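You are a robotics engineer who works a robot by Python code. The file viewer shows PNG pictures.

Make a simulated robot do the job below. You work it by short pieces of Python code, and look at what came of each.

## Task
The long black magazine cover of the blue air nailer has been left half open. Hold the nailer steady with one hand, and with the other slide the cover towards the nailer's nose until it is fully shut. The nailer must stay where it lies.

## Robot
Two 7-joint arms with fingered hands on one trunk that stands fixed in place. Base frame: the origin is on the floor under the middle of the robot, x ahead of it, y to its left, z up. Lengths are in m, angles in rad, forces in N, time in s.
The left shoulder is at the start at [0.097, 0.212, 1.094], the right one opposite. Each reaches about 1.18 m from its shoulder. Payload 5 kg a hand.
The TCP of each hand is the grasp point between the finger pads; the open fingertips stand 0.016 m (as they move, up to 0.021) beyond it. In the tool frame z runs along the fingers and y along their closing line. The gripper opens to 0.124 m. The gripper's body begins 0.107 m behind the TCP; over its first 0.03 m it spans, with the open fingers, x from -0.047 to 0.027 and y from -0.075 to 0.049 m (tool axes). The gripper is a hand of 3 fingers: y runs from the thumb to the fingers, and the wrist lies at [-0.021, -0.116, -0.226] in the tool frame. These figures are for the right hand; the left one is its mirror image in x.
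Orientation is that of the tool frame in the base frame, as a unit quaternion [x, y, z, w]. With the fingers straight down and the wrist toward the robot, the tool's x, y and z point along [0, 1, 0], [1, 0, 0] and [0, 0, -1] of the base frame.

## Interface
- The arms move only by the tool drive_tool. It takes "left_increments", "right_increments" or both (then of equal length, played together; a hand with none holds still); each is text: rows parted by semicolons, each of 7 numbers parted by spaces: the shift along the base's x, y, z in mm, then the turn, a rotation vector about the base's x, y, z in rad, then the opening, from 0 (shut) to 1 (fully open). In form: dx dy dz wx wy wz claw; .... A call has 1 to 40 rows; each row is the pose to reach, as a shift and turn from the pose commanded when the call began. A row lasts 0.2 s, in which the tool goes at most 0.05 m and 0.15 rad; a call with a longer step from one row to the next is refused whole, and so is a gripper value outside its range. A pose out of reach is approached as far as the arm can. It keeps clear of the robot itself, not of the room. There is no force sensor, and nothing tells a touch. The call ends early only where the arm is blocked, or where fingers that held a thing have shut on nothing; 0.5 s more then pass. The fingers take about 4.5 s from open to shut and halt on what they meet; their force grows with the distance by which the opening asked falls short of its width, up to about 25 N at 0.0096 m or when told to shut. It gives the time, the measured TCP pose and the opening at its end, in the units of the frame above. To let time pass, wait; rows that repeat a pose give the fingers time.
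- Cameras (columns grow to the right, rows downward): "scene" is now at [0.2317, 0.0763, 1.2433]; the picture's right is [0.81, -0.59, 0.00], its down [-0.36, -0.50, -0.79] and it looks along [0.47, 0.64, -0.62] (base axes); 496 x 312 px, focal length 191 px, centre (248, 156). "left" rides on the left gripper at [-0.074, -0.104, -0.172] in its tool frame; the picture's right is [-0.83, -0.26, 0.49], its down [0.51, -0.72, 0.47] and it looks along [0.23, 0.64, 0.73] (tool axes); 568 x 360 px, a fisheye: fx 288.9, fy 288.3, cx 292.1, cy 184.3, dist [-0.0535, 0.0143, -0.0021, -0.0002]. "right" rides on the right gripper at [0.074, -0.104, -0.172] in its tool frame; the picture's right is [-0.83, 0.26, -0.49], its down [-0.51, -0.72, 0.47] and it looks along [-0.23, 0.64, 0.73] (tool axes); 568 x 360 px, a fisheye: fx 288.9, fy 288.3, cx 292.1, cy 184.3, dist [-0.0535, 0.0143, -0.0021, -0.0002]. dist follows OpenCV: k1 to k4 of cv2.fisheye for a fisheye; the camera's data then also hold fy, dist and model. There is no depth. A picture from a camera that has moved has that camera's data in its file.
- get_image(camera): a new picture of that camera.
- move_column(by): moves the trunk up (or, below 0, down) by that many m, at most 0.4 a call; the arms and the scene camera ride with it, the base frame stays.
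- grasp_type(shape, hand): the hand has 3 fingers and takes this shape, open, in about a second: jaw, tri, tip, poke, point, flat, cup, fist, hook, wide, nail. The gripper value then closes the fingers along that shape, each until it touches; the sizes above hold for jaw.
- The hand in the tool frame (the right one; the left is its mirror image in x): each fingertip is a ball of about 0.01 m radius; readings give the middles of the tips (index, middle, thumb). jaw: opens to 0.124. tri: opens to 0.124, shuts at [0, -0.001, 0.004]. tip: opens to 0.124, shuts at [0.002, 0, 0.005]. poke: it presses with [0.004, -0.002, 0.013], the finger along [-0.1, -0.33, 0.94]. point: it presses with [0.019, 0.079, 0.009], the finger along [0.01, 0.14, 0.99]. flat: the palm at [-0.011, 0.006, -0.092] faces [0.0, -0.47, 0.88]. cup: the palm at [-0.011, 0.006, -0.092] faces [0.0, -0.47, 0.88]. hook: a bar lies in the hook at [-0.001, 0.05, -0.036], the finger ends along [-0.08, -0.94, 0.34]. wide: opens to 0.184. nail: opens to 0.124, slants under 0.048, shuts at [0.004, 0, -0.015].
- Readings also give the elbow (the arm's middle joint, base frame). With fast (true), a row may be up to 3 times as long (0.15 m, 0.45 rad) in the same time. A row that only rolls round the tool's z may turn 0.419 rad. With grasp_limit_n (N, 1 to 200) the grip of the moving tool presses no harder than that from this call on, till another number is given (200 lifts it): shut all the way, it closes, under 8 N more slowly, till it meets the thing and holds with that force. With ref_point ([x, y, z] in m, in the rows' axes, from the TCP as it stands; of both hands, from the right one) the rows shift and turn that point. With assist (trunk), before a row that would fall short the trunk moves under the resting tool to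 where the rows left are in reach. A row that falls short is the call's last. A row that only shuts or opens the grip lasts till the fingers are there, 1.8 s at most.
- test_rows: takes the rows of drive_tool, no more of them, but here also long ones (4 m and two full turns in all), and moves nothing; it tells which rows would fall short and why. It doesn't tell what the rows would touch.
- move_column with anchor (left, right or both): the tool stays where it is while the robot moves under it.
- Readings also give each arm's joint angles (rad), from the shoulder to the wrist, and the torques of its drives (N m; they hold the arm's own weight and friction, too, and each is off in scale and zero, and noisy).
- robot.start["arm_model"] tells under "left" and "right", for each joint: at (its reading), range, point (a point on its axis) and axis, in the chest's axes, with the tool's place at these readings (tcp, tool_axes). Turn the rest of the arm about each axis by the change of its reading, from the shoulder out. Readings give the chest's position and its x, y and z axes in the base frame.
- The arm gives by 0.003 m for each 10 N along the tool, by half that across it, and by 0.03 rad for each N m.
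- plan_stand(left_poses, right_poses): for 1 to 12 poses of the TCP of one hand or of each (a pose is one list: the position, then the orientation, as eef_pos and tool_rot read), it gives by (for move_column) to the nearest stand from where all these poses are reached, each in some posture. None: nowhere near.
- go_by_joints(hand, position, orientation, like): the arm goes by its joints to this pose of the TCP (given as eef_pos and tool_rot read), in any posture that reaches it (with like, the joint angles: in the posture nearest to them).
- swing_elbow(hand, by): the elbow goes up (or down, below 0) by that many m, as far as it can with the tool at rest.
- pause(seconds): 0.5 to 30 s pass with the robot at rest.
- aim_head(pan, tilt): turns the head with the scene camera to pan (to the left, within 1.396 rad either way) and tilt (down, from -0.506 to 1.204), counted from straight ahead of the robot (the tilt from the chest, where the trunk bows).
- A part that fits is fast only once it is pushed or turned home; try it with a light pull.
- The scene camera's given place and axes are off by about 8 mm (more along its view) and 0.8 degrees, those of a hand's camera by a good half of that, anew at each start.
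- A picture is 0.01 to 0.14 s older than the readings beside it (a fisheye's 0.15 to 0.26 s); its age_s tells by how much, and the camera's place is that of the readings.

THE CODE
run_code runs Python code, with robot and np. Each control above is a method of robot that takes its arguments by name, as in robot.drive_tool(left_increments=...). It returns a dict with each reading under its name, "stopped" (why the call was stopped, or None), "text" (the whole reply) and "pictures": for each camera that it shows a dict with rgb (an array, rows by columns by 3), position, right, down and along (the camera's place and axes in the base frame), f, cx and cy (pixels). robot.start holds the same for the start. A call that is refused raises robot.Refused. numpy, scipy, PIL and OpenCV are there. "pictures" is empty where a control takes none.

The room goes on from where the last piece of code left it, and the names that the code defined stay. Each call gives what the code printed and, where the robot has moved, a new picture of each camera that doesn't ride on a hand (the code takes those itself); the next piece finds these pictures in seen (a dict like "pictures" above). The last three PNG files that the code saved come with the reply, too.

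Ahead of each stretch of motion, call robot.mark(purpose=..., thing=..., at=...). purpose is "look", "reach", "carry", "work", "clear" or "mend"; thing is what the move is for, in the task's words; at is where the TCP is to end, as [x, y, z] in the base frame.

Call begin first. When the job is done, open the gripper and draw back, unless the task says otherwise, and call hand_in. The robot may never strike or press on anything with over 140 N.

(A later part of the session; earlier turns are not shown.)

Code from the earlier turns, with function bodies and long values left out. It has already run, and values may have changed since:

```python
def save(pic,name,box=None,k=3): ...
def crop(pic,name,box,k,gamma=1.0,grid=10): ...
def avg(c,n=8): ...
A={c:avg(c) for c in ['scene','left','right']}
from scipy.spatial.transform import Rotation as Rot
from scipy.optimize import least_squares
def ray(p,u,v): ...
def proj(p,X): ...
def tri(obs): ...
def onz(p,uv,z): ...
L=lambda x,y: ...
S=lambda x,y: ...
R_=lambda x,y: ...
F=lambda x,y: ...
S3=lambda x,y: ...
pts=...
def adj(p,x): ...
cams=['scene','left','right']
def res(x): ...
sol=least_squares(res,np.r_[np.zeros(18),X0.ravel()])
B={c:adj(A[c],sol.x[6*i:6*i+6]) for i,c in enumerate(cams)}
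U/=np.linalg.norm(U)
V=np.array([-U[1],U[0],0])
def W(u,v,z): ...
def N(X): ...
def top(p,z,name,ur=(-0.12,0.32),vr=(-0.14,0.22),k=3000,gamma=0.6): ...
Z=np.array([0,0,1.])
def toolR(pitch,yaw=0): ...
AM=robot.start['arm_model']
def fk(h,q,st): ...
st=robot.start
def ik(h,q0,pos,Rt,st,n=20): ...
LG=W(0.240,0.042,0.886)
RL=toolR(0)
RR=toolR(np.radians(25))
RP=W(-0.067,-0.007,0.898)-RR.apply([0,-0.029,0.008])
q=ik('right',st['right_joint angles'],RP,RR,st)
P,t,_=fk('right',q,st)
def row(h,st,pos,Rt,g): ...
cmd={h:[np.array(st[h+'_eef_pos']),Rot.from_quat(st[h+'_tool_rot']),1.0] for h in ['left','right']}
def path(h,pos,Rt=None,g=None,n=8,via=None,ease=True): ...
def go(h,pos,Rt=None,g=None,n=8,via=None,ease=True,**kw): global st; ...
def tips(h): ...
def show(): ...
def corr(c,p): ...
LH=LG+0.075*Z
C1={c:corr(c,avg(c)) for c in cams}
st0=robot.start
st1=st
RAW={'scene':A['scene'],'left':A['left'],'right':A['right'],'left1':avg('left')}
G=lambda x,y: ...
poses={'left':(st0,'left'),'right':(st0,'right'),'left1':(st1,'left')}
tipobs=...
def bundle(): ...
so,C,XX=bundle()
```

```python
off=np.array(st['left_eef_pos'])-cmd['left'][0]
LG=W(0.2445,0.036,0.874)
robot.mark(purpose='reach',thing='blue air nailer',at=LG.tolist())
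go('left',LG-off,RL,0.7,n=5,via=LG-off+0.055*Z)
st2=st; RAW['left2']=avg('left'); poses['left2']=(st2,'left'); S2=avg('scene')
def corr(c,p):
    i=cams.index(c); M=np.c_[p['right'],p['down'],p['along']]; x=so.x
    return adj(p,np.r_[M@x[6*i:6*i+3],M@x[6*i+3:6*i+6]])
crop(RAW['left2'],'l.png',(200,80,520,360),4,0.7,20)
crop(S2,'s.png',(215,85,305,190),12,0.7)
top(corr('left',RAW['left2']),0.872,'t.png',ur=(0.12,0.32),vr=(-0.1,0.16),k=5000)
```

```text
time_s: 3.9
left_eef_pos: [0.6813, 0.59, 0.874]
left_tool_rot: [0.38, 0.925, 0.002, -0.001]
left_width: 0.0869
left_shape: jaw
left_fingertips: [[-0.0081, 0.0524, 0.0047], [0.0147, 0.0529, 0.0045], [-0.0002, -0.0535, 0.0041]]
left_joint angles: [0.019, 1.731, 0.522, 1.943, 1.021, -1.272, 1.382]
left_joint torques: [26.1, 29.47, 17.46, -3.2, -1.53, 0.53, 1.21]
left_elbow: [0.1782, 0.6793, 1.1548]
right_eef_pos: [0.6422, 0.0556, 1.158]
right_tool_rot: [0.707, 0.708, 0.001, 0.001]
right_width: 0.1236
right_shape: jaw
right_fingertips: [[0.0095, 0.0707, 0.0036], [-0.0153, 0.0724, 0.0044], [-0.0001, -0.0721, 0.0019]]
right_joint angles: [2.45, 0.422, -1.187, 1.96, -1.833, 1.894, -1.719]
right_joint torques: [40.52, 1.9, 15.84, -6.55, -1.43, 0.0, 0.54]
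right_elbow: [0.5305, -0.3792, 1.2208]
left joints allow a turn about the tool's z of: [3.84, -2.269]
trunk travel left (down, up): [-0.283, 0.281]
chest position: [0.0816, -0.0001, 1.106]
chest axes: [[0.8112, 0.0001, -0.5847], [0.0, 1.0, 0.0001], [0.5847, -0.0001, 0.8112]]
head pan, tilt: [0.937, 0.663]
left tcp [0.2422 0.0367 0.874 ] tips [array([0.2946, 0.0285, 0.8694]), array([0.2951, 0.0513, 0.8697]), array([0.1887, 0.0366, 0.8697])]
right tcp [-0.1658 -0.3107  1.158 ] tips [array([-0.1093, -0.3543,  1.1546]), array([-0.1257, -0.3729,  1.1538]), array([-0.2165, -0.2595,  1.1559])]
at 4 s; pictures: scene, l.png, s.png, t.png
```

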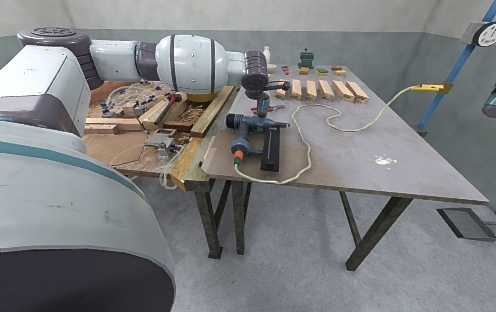

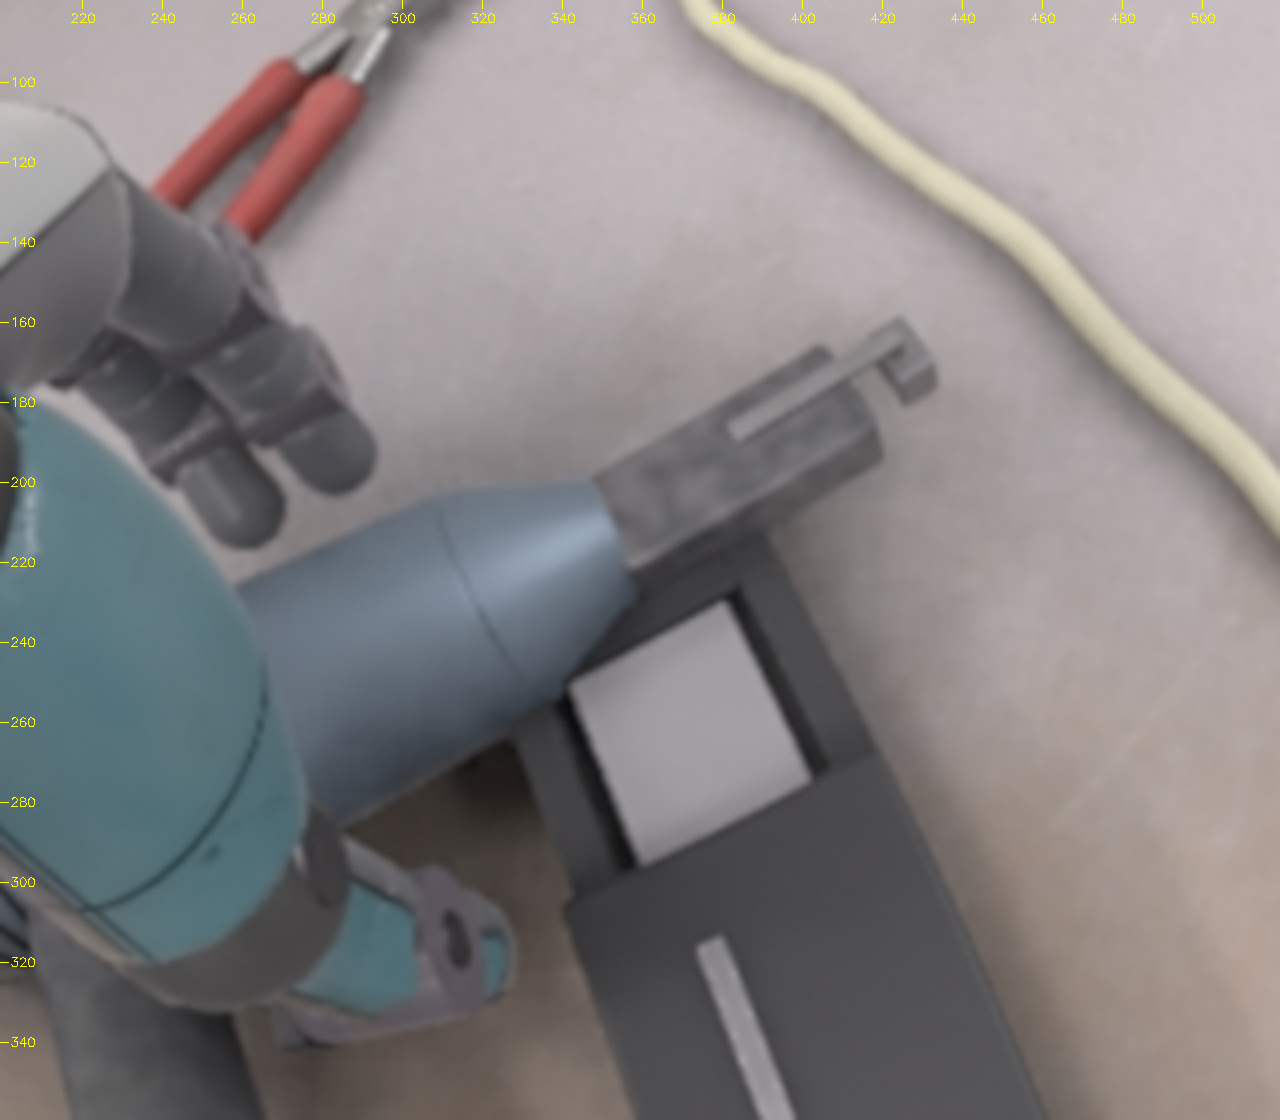

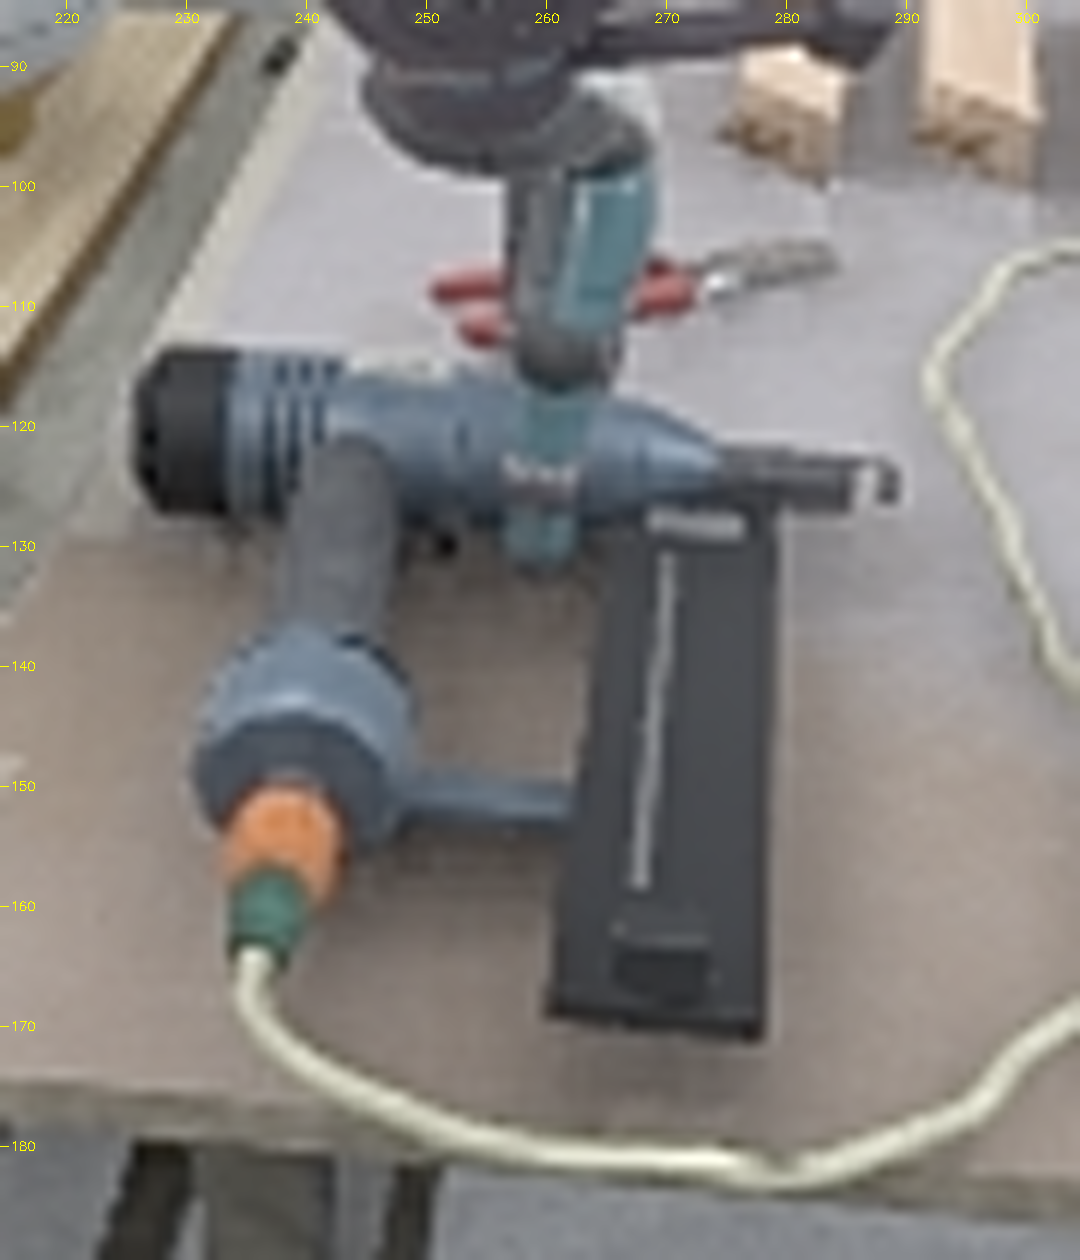

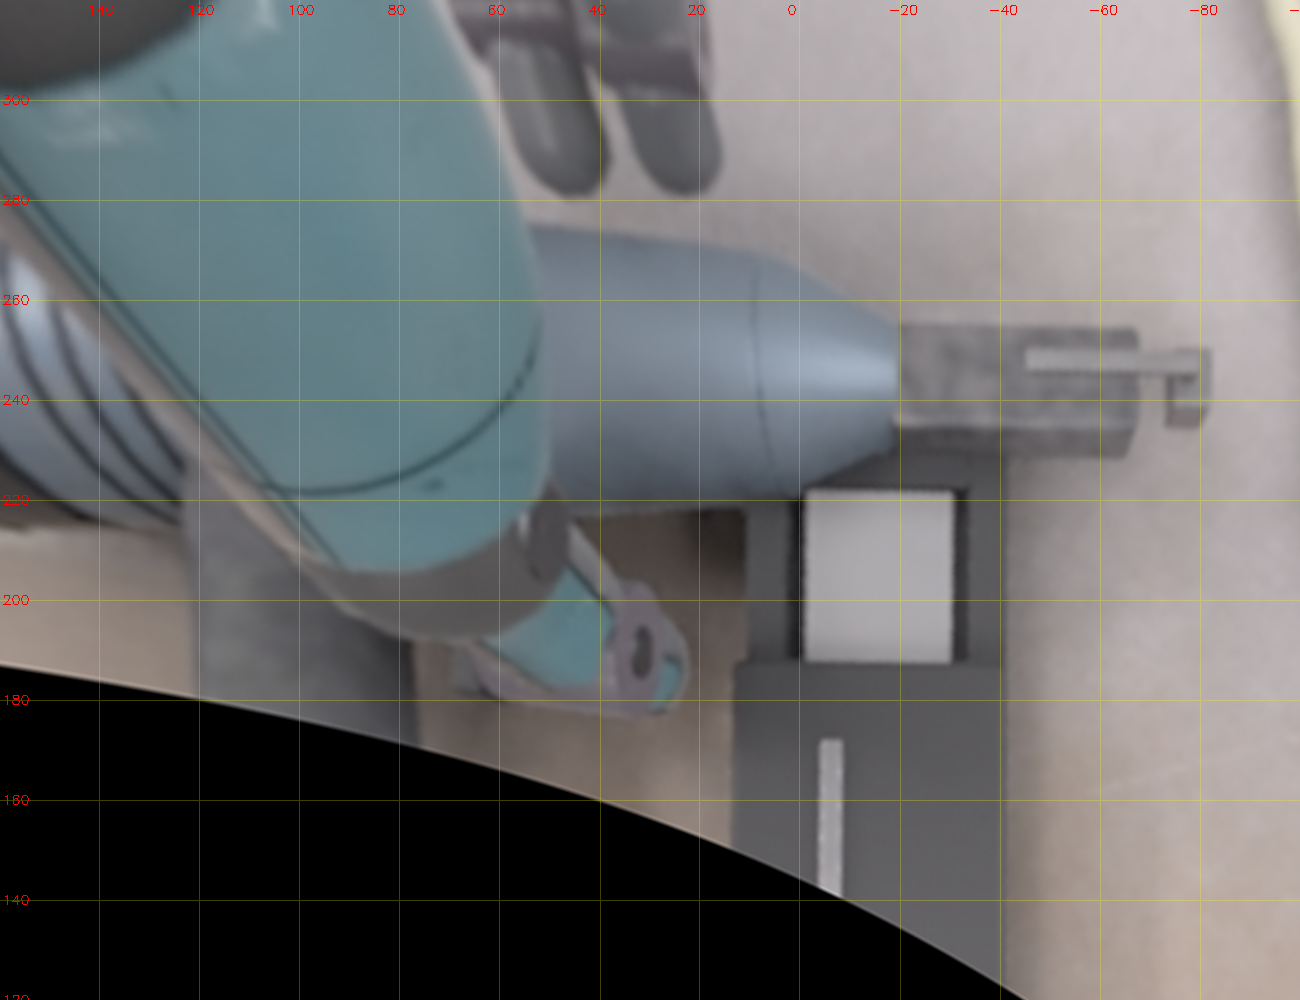

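```python
d=0.005*U+0.002*V
robot.mark(purpose='reach',thing='blue air nailer',at=(np.array(st['left_eef_pos'])+d).tolist())
r='%.2f %.2f %.2f 0 0 0 '%tuple(d*1000)
st=robot.drive_tool(left_increments=r+'0.6;'+r+'0;'+r+'0'); cmd['left'][0]=cmd['left'][0]+d; cmd['left'][2]=0
print(st['text']); show()
st3=st; L3=avg('left'); S3p=avg('scene')
crop(L3,'l.png',(200,80,520,360),4,0.7,20)
crop(S3p,'s.png',(215,85,305,190),12,0.7)
top(corr('left',L3),0.872,'t.png',ur=(0.12,0.32),vr=(-0.1,0.16),k=5000)
```

```text
time_s: 6.5
left_eef_pos: [0.686, 0.5948, 0.8741]
left_tool_rot: [0.381, 0.925, 0.002, -0.001]
left_width: 0.0407
left_shape: jaw
left_fingertips: [[-0.0085, 0.0285, 0.0051], [0.016, 0.0312, 0.0052], [0.0, -0.0336, 0.0043]]
left_joint angles: [0.019, 1.733, 0.522, 1.929, 1.025, -1.264, 1.372]
left_joint torques: [25.27, 29.12, 16.9, -2.75, -1.18, 0.13, 1.08]
left_elbow: [0.1782, 0.6793, 1.1548]
right_eef_pos: [0.6425, 0.0558, 1.1577]
right_tool_rot: [0.707, 0.708, 0.0, 0.0]
right_width: 0.1236
right_shape: jaw
right_fingertips: [[0.0095, 0.0707, 0.0036], [-0.0153, 0.0724, 0.0044], [-0.0001, -0.0721, 0.0019]]
right_joint angles: [2.45, 0.422, -1.187, 1.96, -1.833, 1.894, -1.719]
right_joint torques: [41.4, 2.59, 15.44, -6.28, -1.53, 0.04, 0.6]
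right_elbow: [0.5305, -0.3792, 1.2208]
left joints allow a turn about the tool's z of: [3.84, -2.443]
trunk travel left (down, up): [-0.283, 0.281]
chest position: [0.0819, 0.0, 1.1059]
chest axes: [[0.811, 0.0, -0.585], [0.0, 1.0, 0.0], [0.585, 0.0, 0.811]]
head pan, tilt: [0.937, 0.663]
left tcp [0.2489 0.0367 0.8741] tips [array([0.2774, 0.0281, 0.8691]), array([0.2802, 0.0526, 0.869 ]), array([0.2153, 0.0368, 0.8697])]
right tcp [-0.1654 -0.3108  1.1577] tips [array([-0.109 , -0.3544,  1.1541]), array([-0.1254, -0.373 ,  1.1533]), array([-0.2162, -0.2596,  1.1558])]
at 7 s; pictures: scene, l.png, s.png, t.png
```

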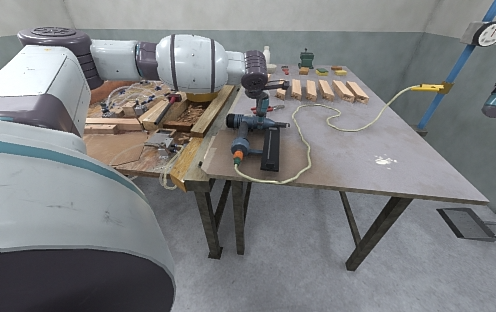

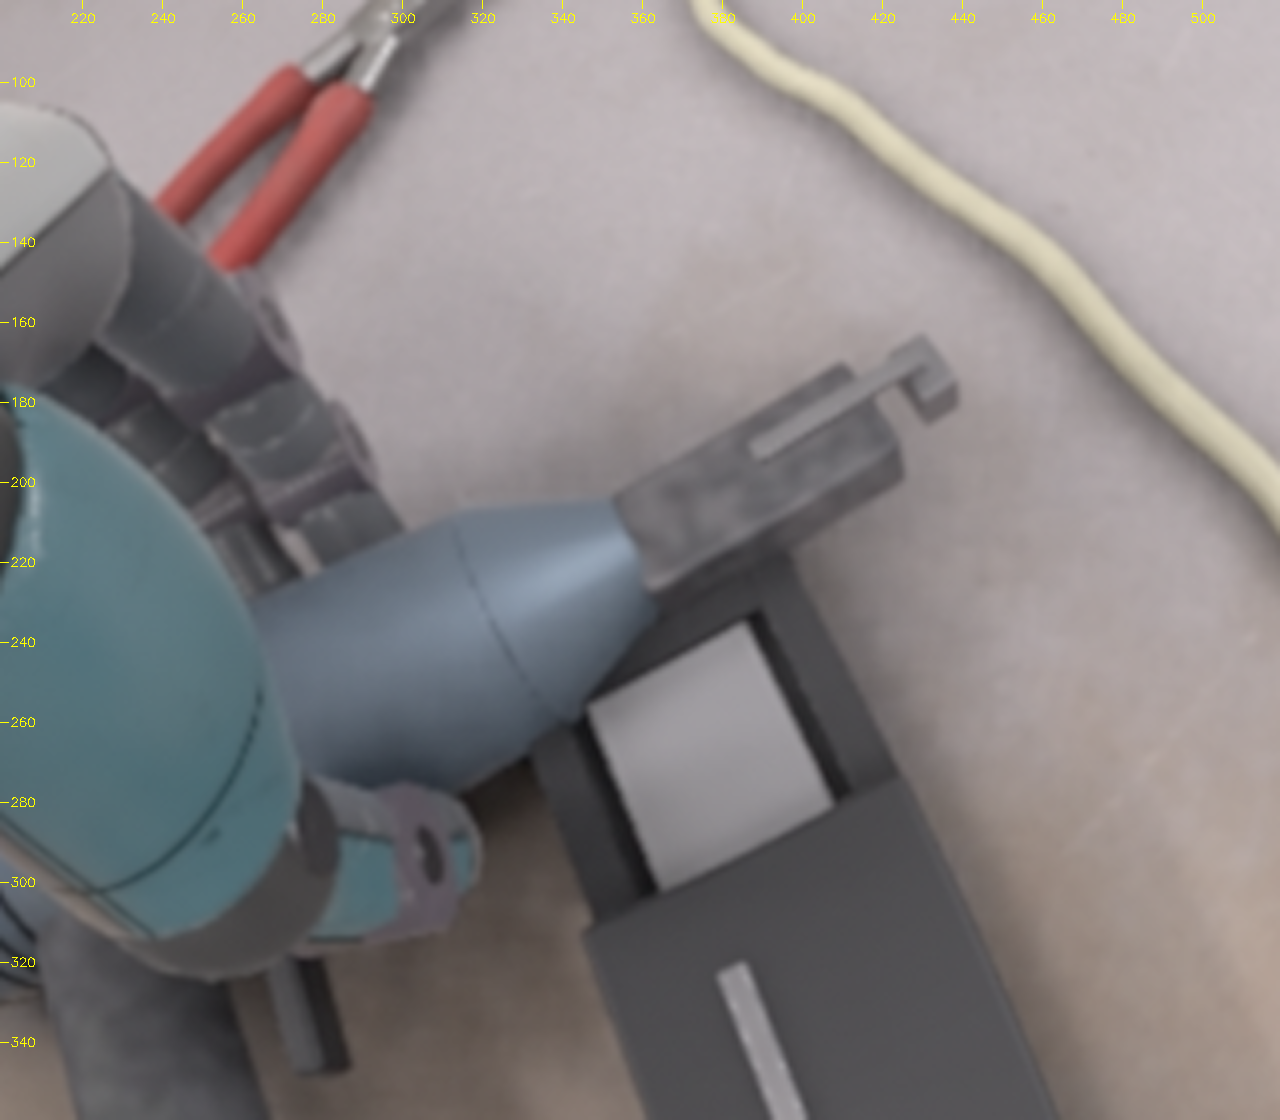

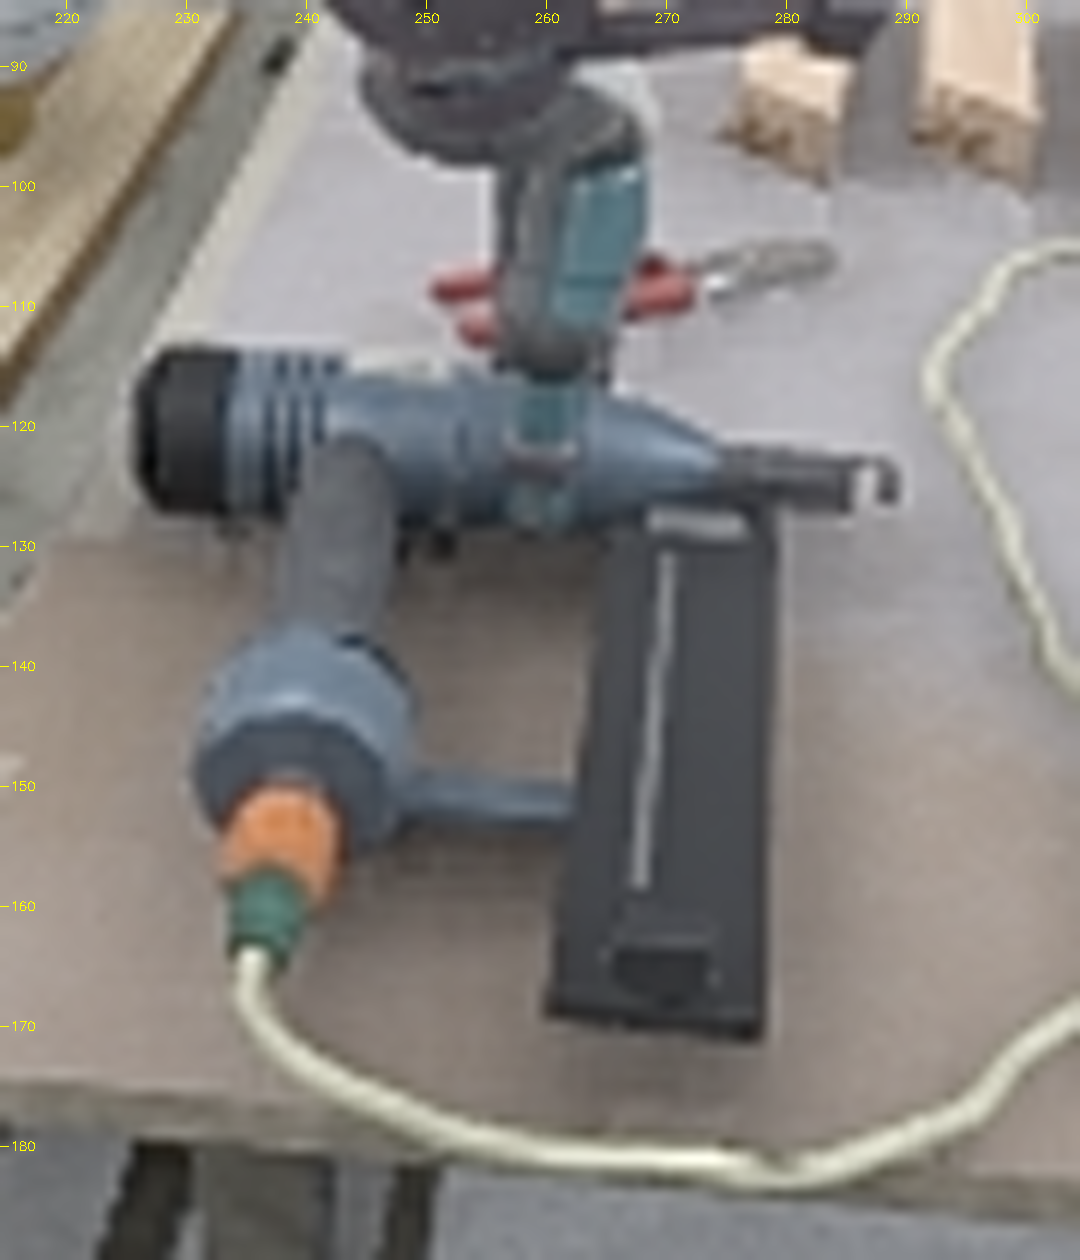

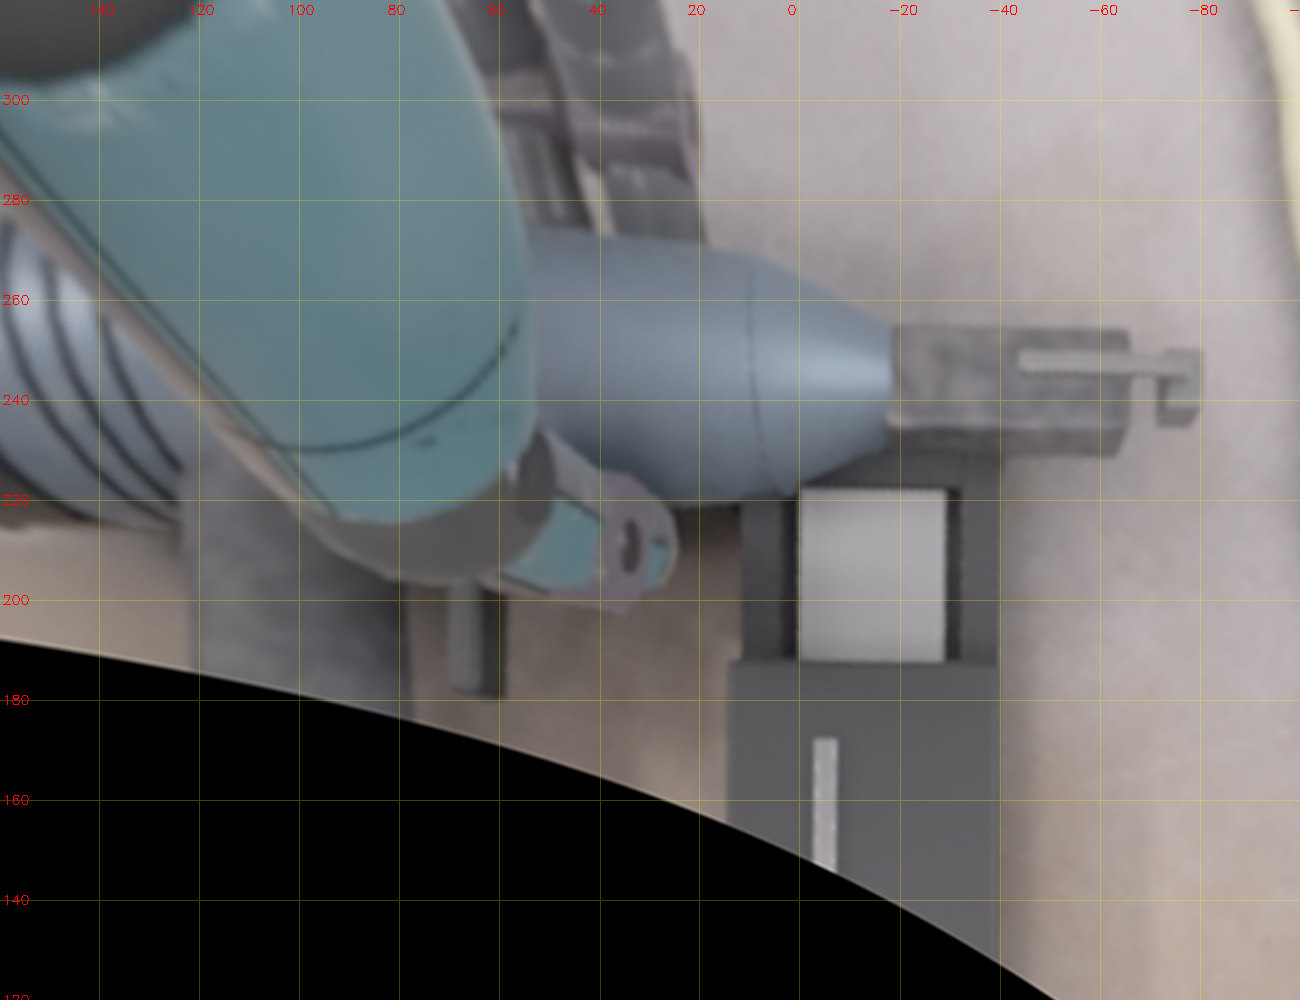

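```python
TH=np.array([0,-0.038,0.0043])
RR=toolR(np.radians(25))
def rt(u,v,z): return W(u,v,z)-RR.apply(TH)
RH=rt(-0.075,-0.012,0.915)
robot.mark(purpose='reach',thing='magazine cover',at=rt(-0.055,-0.012,0.891).tolist())
go('right',RH,RR,0.45,n=13,via=RH+0.10*Z-0.04*U-0.04*V)
st4=st; RAW['right4']=avg('right'); poses['right4']=(st4,'right'); S4=avg('scene')
crop(RAW['right4'],'r.png',(0,0,568,360),2.6,0.6,50)
crop(S4,'s.png',(215,85,325,200),10,0.7)
top(corr('right',RAW['right4']),0.881,'t.png',ur=(-0.12,0.26),vr=(-0.1,0.16),k=3500)
```

```text
time_s: 9.6
left_eef_pos: [0.6855, 0.5946, 0.8741]
left_tool_rot: [0.38, 0.925, 0.001, -0.002]
left_width: 0.0405
left_shape: jaw
left_fingertips: [[-0.0085, 0.0285, 0.0051], [0.0153, 0.0304, 0.0049], [-0.0004, -0.0351, 0.0035]]
left_joint angles: [0.019, 1.733, 0.52, 1.93, 1.026, -1.264, 1.374]
left_joint torques: [24.76, 30.8, 17.35, -3.46, -1.38, 0.62, 1.25]
left_elbow: [0.1782, 0.6793, 1.1548]
right_eef_pos: [0.5161, 0.3532, 0.9358]
right_tool_rot: [0.373, 0.903, 0.2, 0.081]
right_width: 0.0554
right_shape: jaw
right_fingertips: [[0.0085, 0.0348, 0.0052], [-0.015, 0.0362, 0.0044], [0.0, -0.0379, 0.003]]
right_joint angles: [2.318, 0.058, -1.665, 2.15, -2.615, 1.264, -1.574]
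right_joint torques: [38.18, 4.34, 17.95, -1.9, -1.99, 0.17, 0.66]
right_elbow: [0.5723, -0.2022, 1.1505]
right joints allow a turn about the tool's z of: [5.76, -1.222]
trunk travel left (down, up): [-0.283, 0.281]
chest position: [0.0818, 0.0, 1.1061]
chest axes: [[0.8112, 0.0, -0.5848], [0.0, 1.0, 0.0], [0.5848, 0.0, 0.8112]]
head pan, tilt: [0.937, 0.663]
left tcp [0.2484 0.0369 0.8741] tips [array([0.2769, 0.0284, 0.869 ]), array([0.2789, 0.0522, 0.8693]), array([0.2133, 0.0366, 0.8706])]
right tcp [-0.0424 -0.0119  0.9358] tips [array([-0.0086, -0.0036,  0.9458]), array([-0.0078, -0.0271,  0.947 ]), array([-0.0755, -0.0117,  0.9171])]
at 10 s; pictures: scene, r.png, s.png, t.png
```

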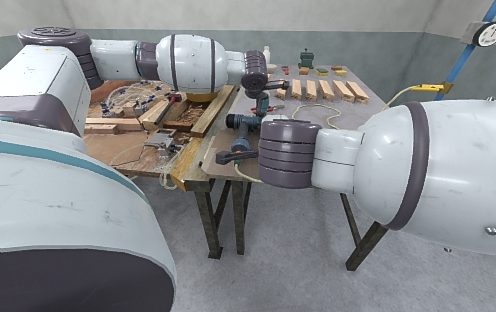

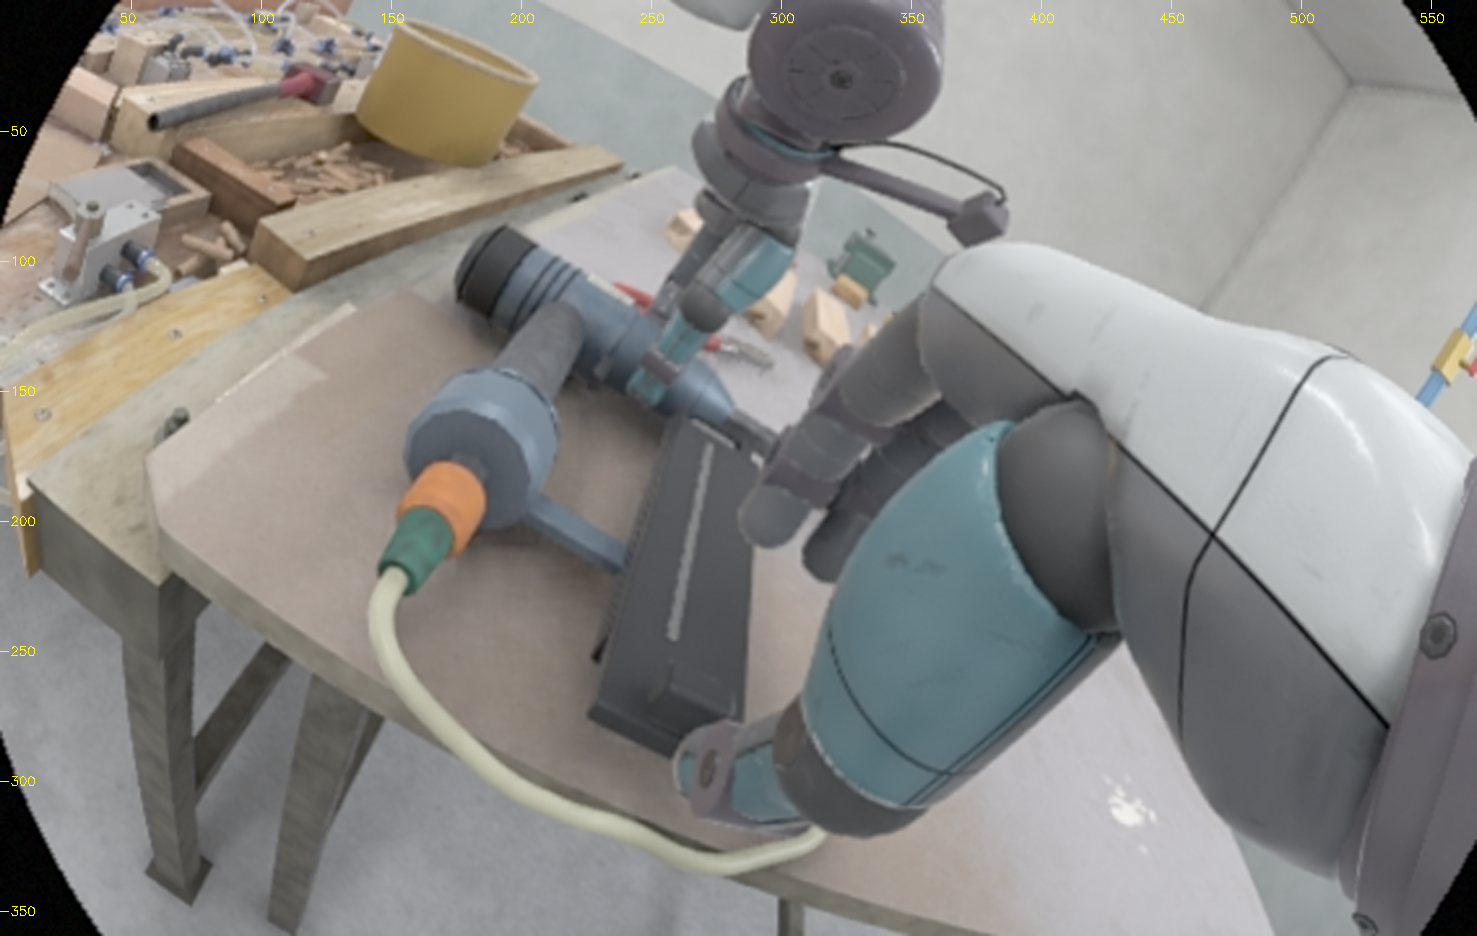

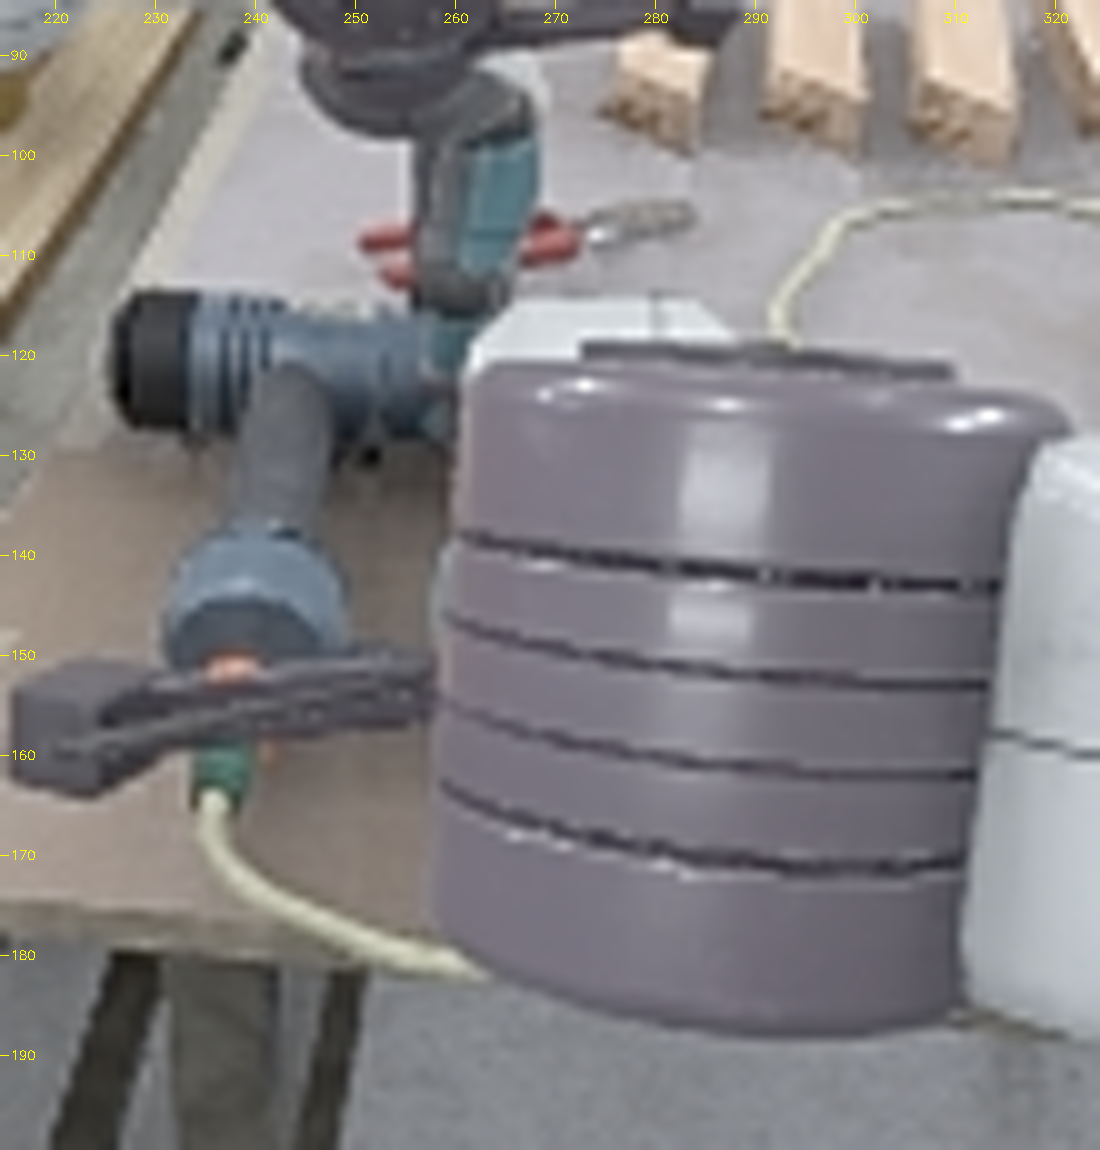

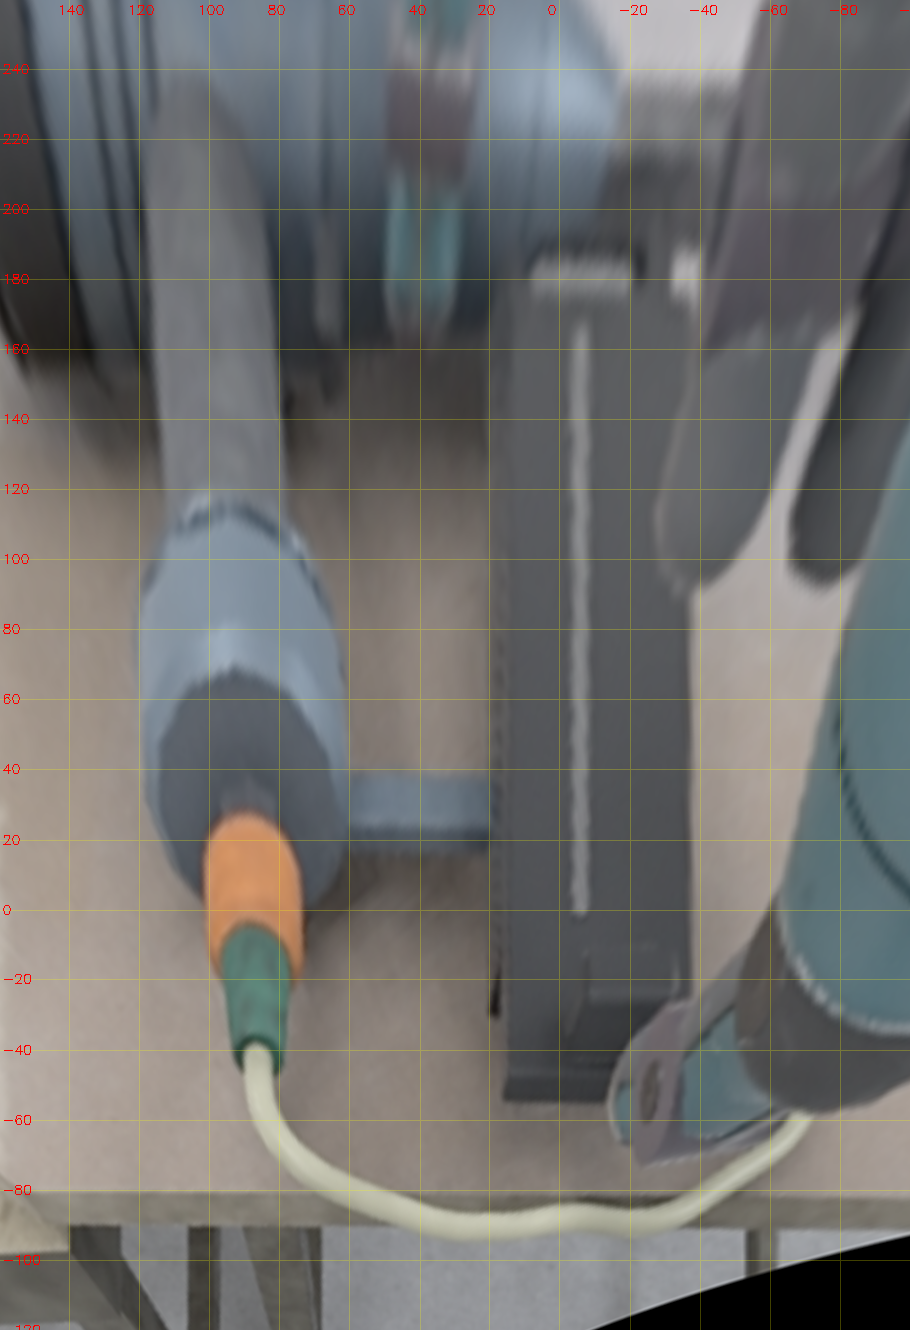

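```python
def rows_to(h,dl,g=None):
    global st
    g=cmd[h][2] if g is None else g
    rows='; '.join('%.2f %.2f %.2f 0 0 0 %.3f'%(*(np.array(d)*1000),g) for d in dl)
    st=robot.drive_tool(**{h+'_increments':rows}); cmd[h][0]=cmd[h][0]+dl[-1]; cmd[h][2]=g
    print(st['stopped']); print(st['text']); show()
T0=tips('right')[2]
way=[(-0.072,0.905),(-0.067,0.894),(-0.061,0.8895),(-0.055,0.889)]+[(u,0.889) for u in np.linspace(-0.049,-0.006,8)]
dl=[W(u,-0.013,z)-T0 for u,z in way]
robot.mark(purpose='work',thing='magazine cover',at=(np.array(st['right_eef_pos'])+dl[-1]).tolist())
rows_to('right',dl)
st5=st; L5=avg('left'); R5=avg('right')
crop(L5,'l.png',(200,80,520,360),4,0.6,20)
crop(R5,'r.png',(100,60,400,360),4,0.6,20)
top(corr('left',L5),0.872,'t.png',ur=(0.12,0.32),vr=(-0.1,0.16),k=5000)
```

```text
None
time_s: 12.4
left_eef_pos: [0.6857, 0.5949, 0.8741]
left_tool_rot: [0.379, 0.926, 0.002, -0.001]
left_width: 0.0404
left_shape: jaw
left_fingertips: [[-0.0085, 0.0285, 0.0051], [0.0149, 0.0312, 0.005], [-0.0004, -0.0351, 0.0035]]
left_joint angles: [0.017, 1.735, 0.52, 1.929, 1.025, -1.264, 1.374]
left_joint torques: [25.01, 29.84, 16.91, -2.51, -1.06, 0.67, 1.15]
left_elbow: [0.1782, 0.6793, 1.1548]
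right_eef_pos: [0.567, 0.4021, 0.907]
right_tool_rot: [0.374, 0.902, 0.199, 0.081]
right_width: 0.056
right_shape: jaw
right_fingertips: [[0.0088, 0.0374, 0.0056], [-0.0153, 0.038, 0.0051], [-0.0009, -0.039, 0.0039]]
right_joint angles: [2.278, -0.009, -1.698, 1.96, -2.641, 1.15, -1.623]
right_joint torques: [40.03, 4.49, 18.41, -2.92, -2.24, -0.01, 0.52]
right_elbow: [0.5725, -0.1729, 1.1266]
right joints allow a turn about the tool's z of: [5.76, -1.571]
trunk travel left (down, up): [-0.283, 0.281]
chest position: [0.0816, 0.0, 1.1061]
chest axes: [[0.8112, -0.0001, -0.5847], [0.0001, 1.0, 0.0], [0.5847, 0.0, 0.8112]]
head pan, tilt: [0.937, 0.663]
left tcp [0.2488 0.037  0.8741] tips [array([0.2773, 0.0285, 0.8691]), array([0.28  , 0.0519, 0.8692]), array([0.2137, 0.0365, 0.8705])]
right tcp [ 0.0282 -0.0139  0.907 ] tips [array([ 0.0645, -0.0053,  0.9176]), array([ 0.0647, -0.0294,  0.9183]), array([-0.0056, -0.0145,  0.8871])]
at 12 s; pictures: scene, l.png, r.png, t.png
```

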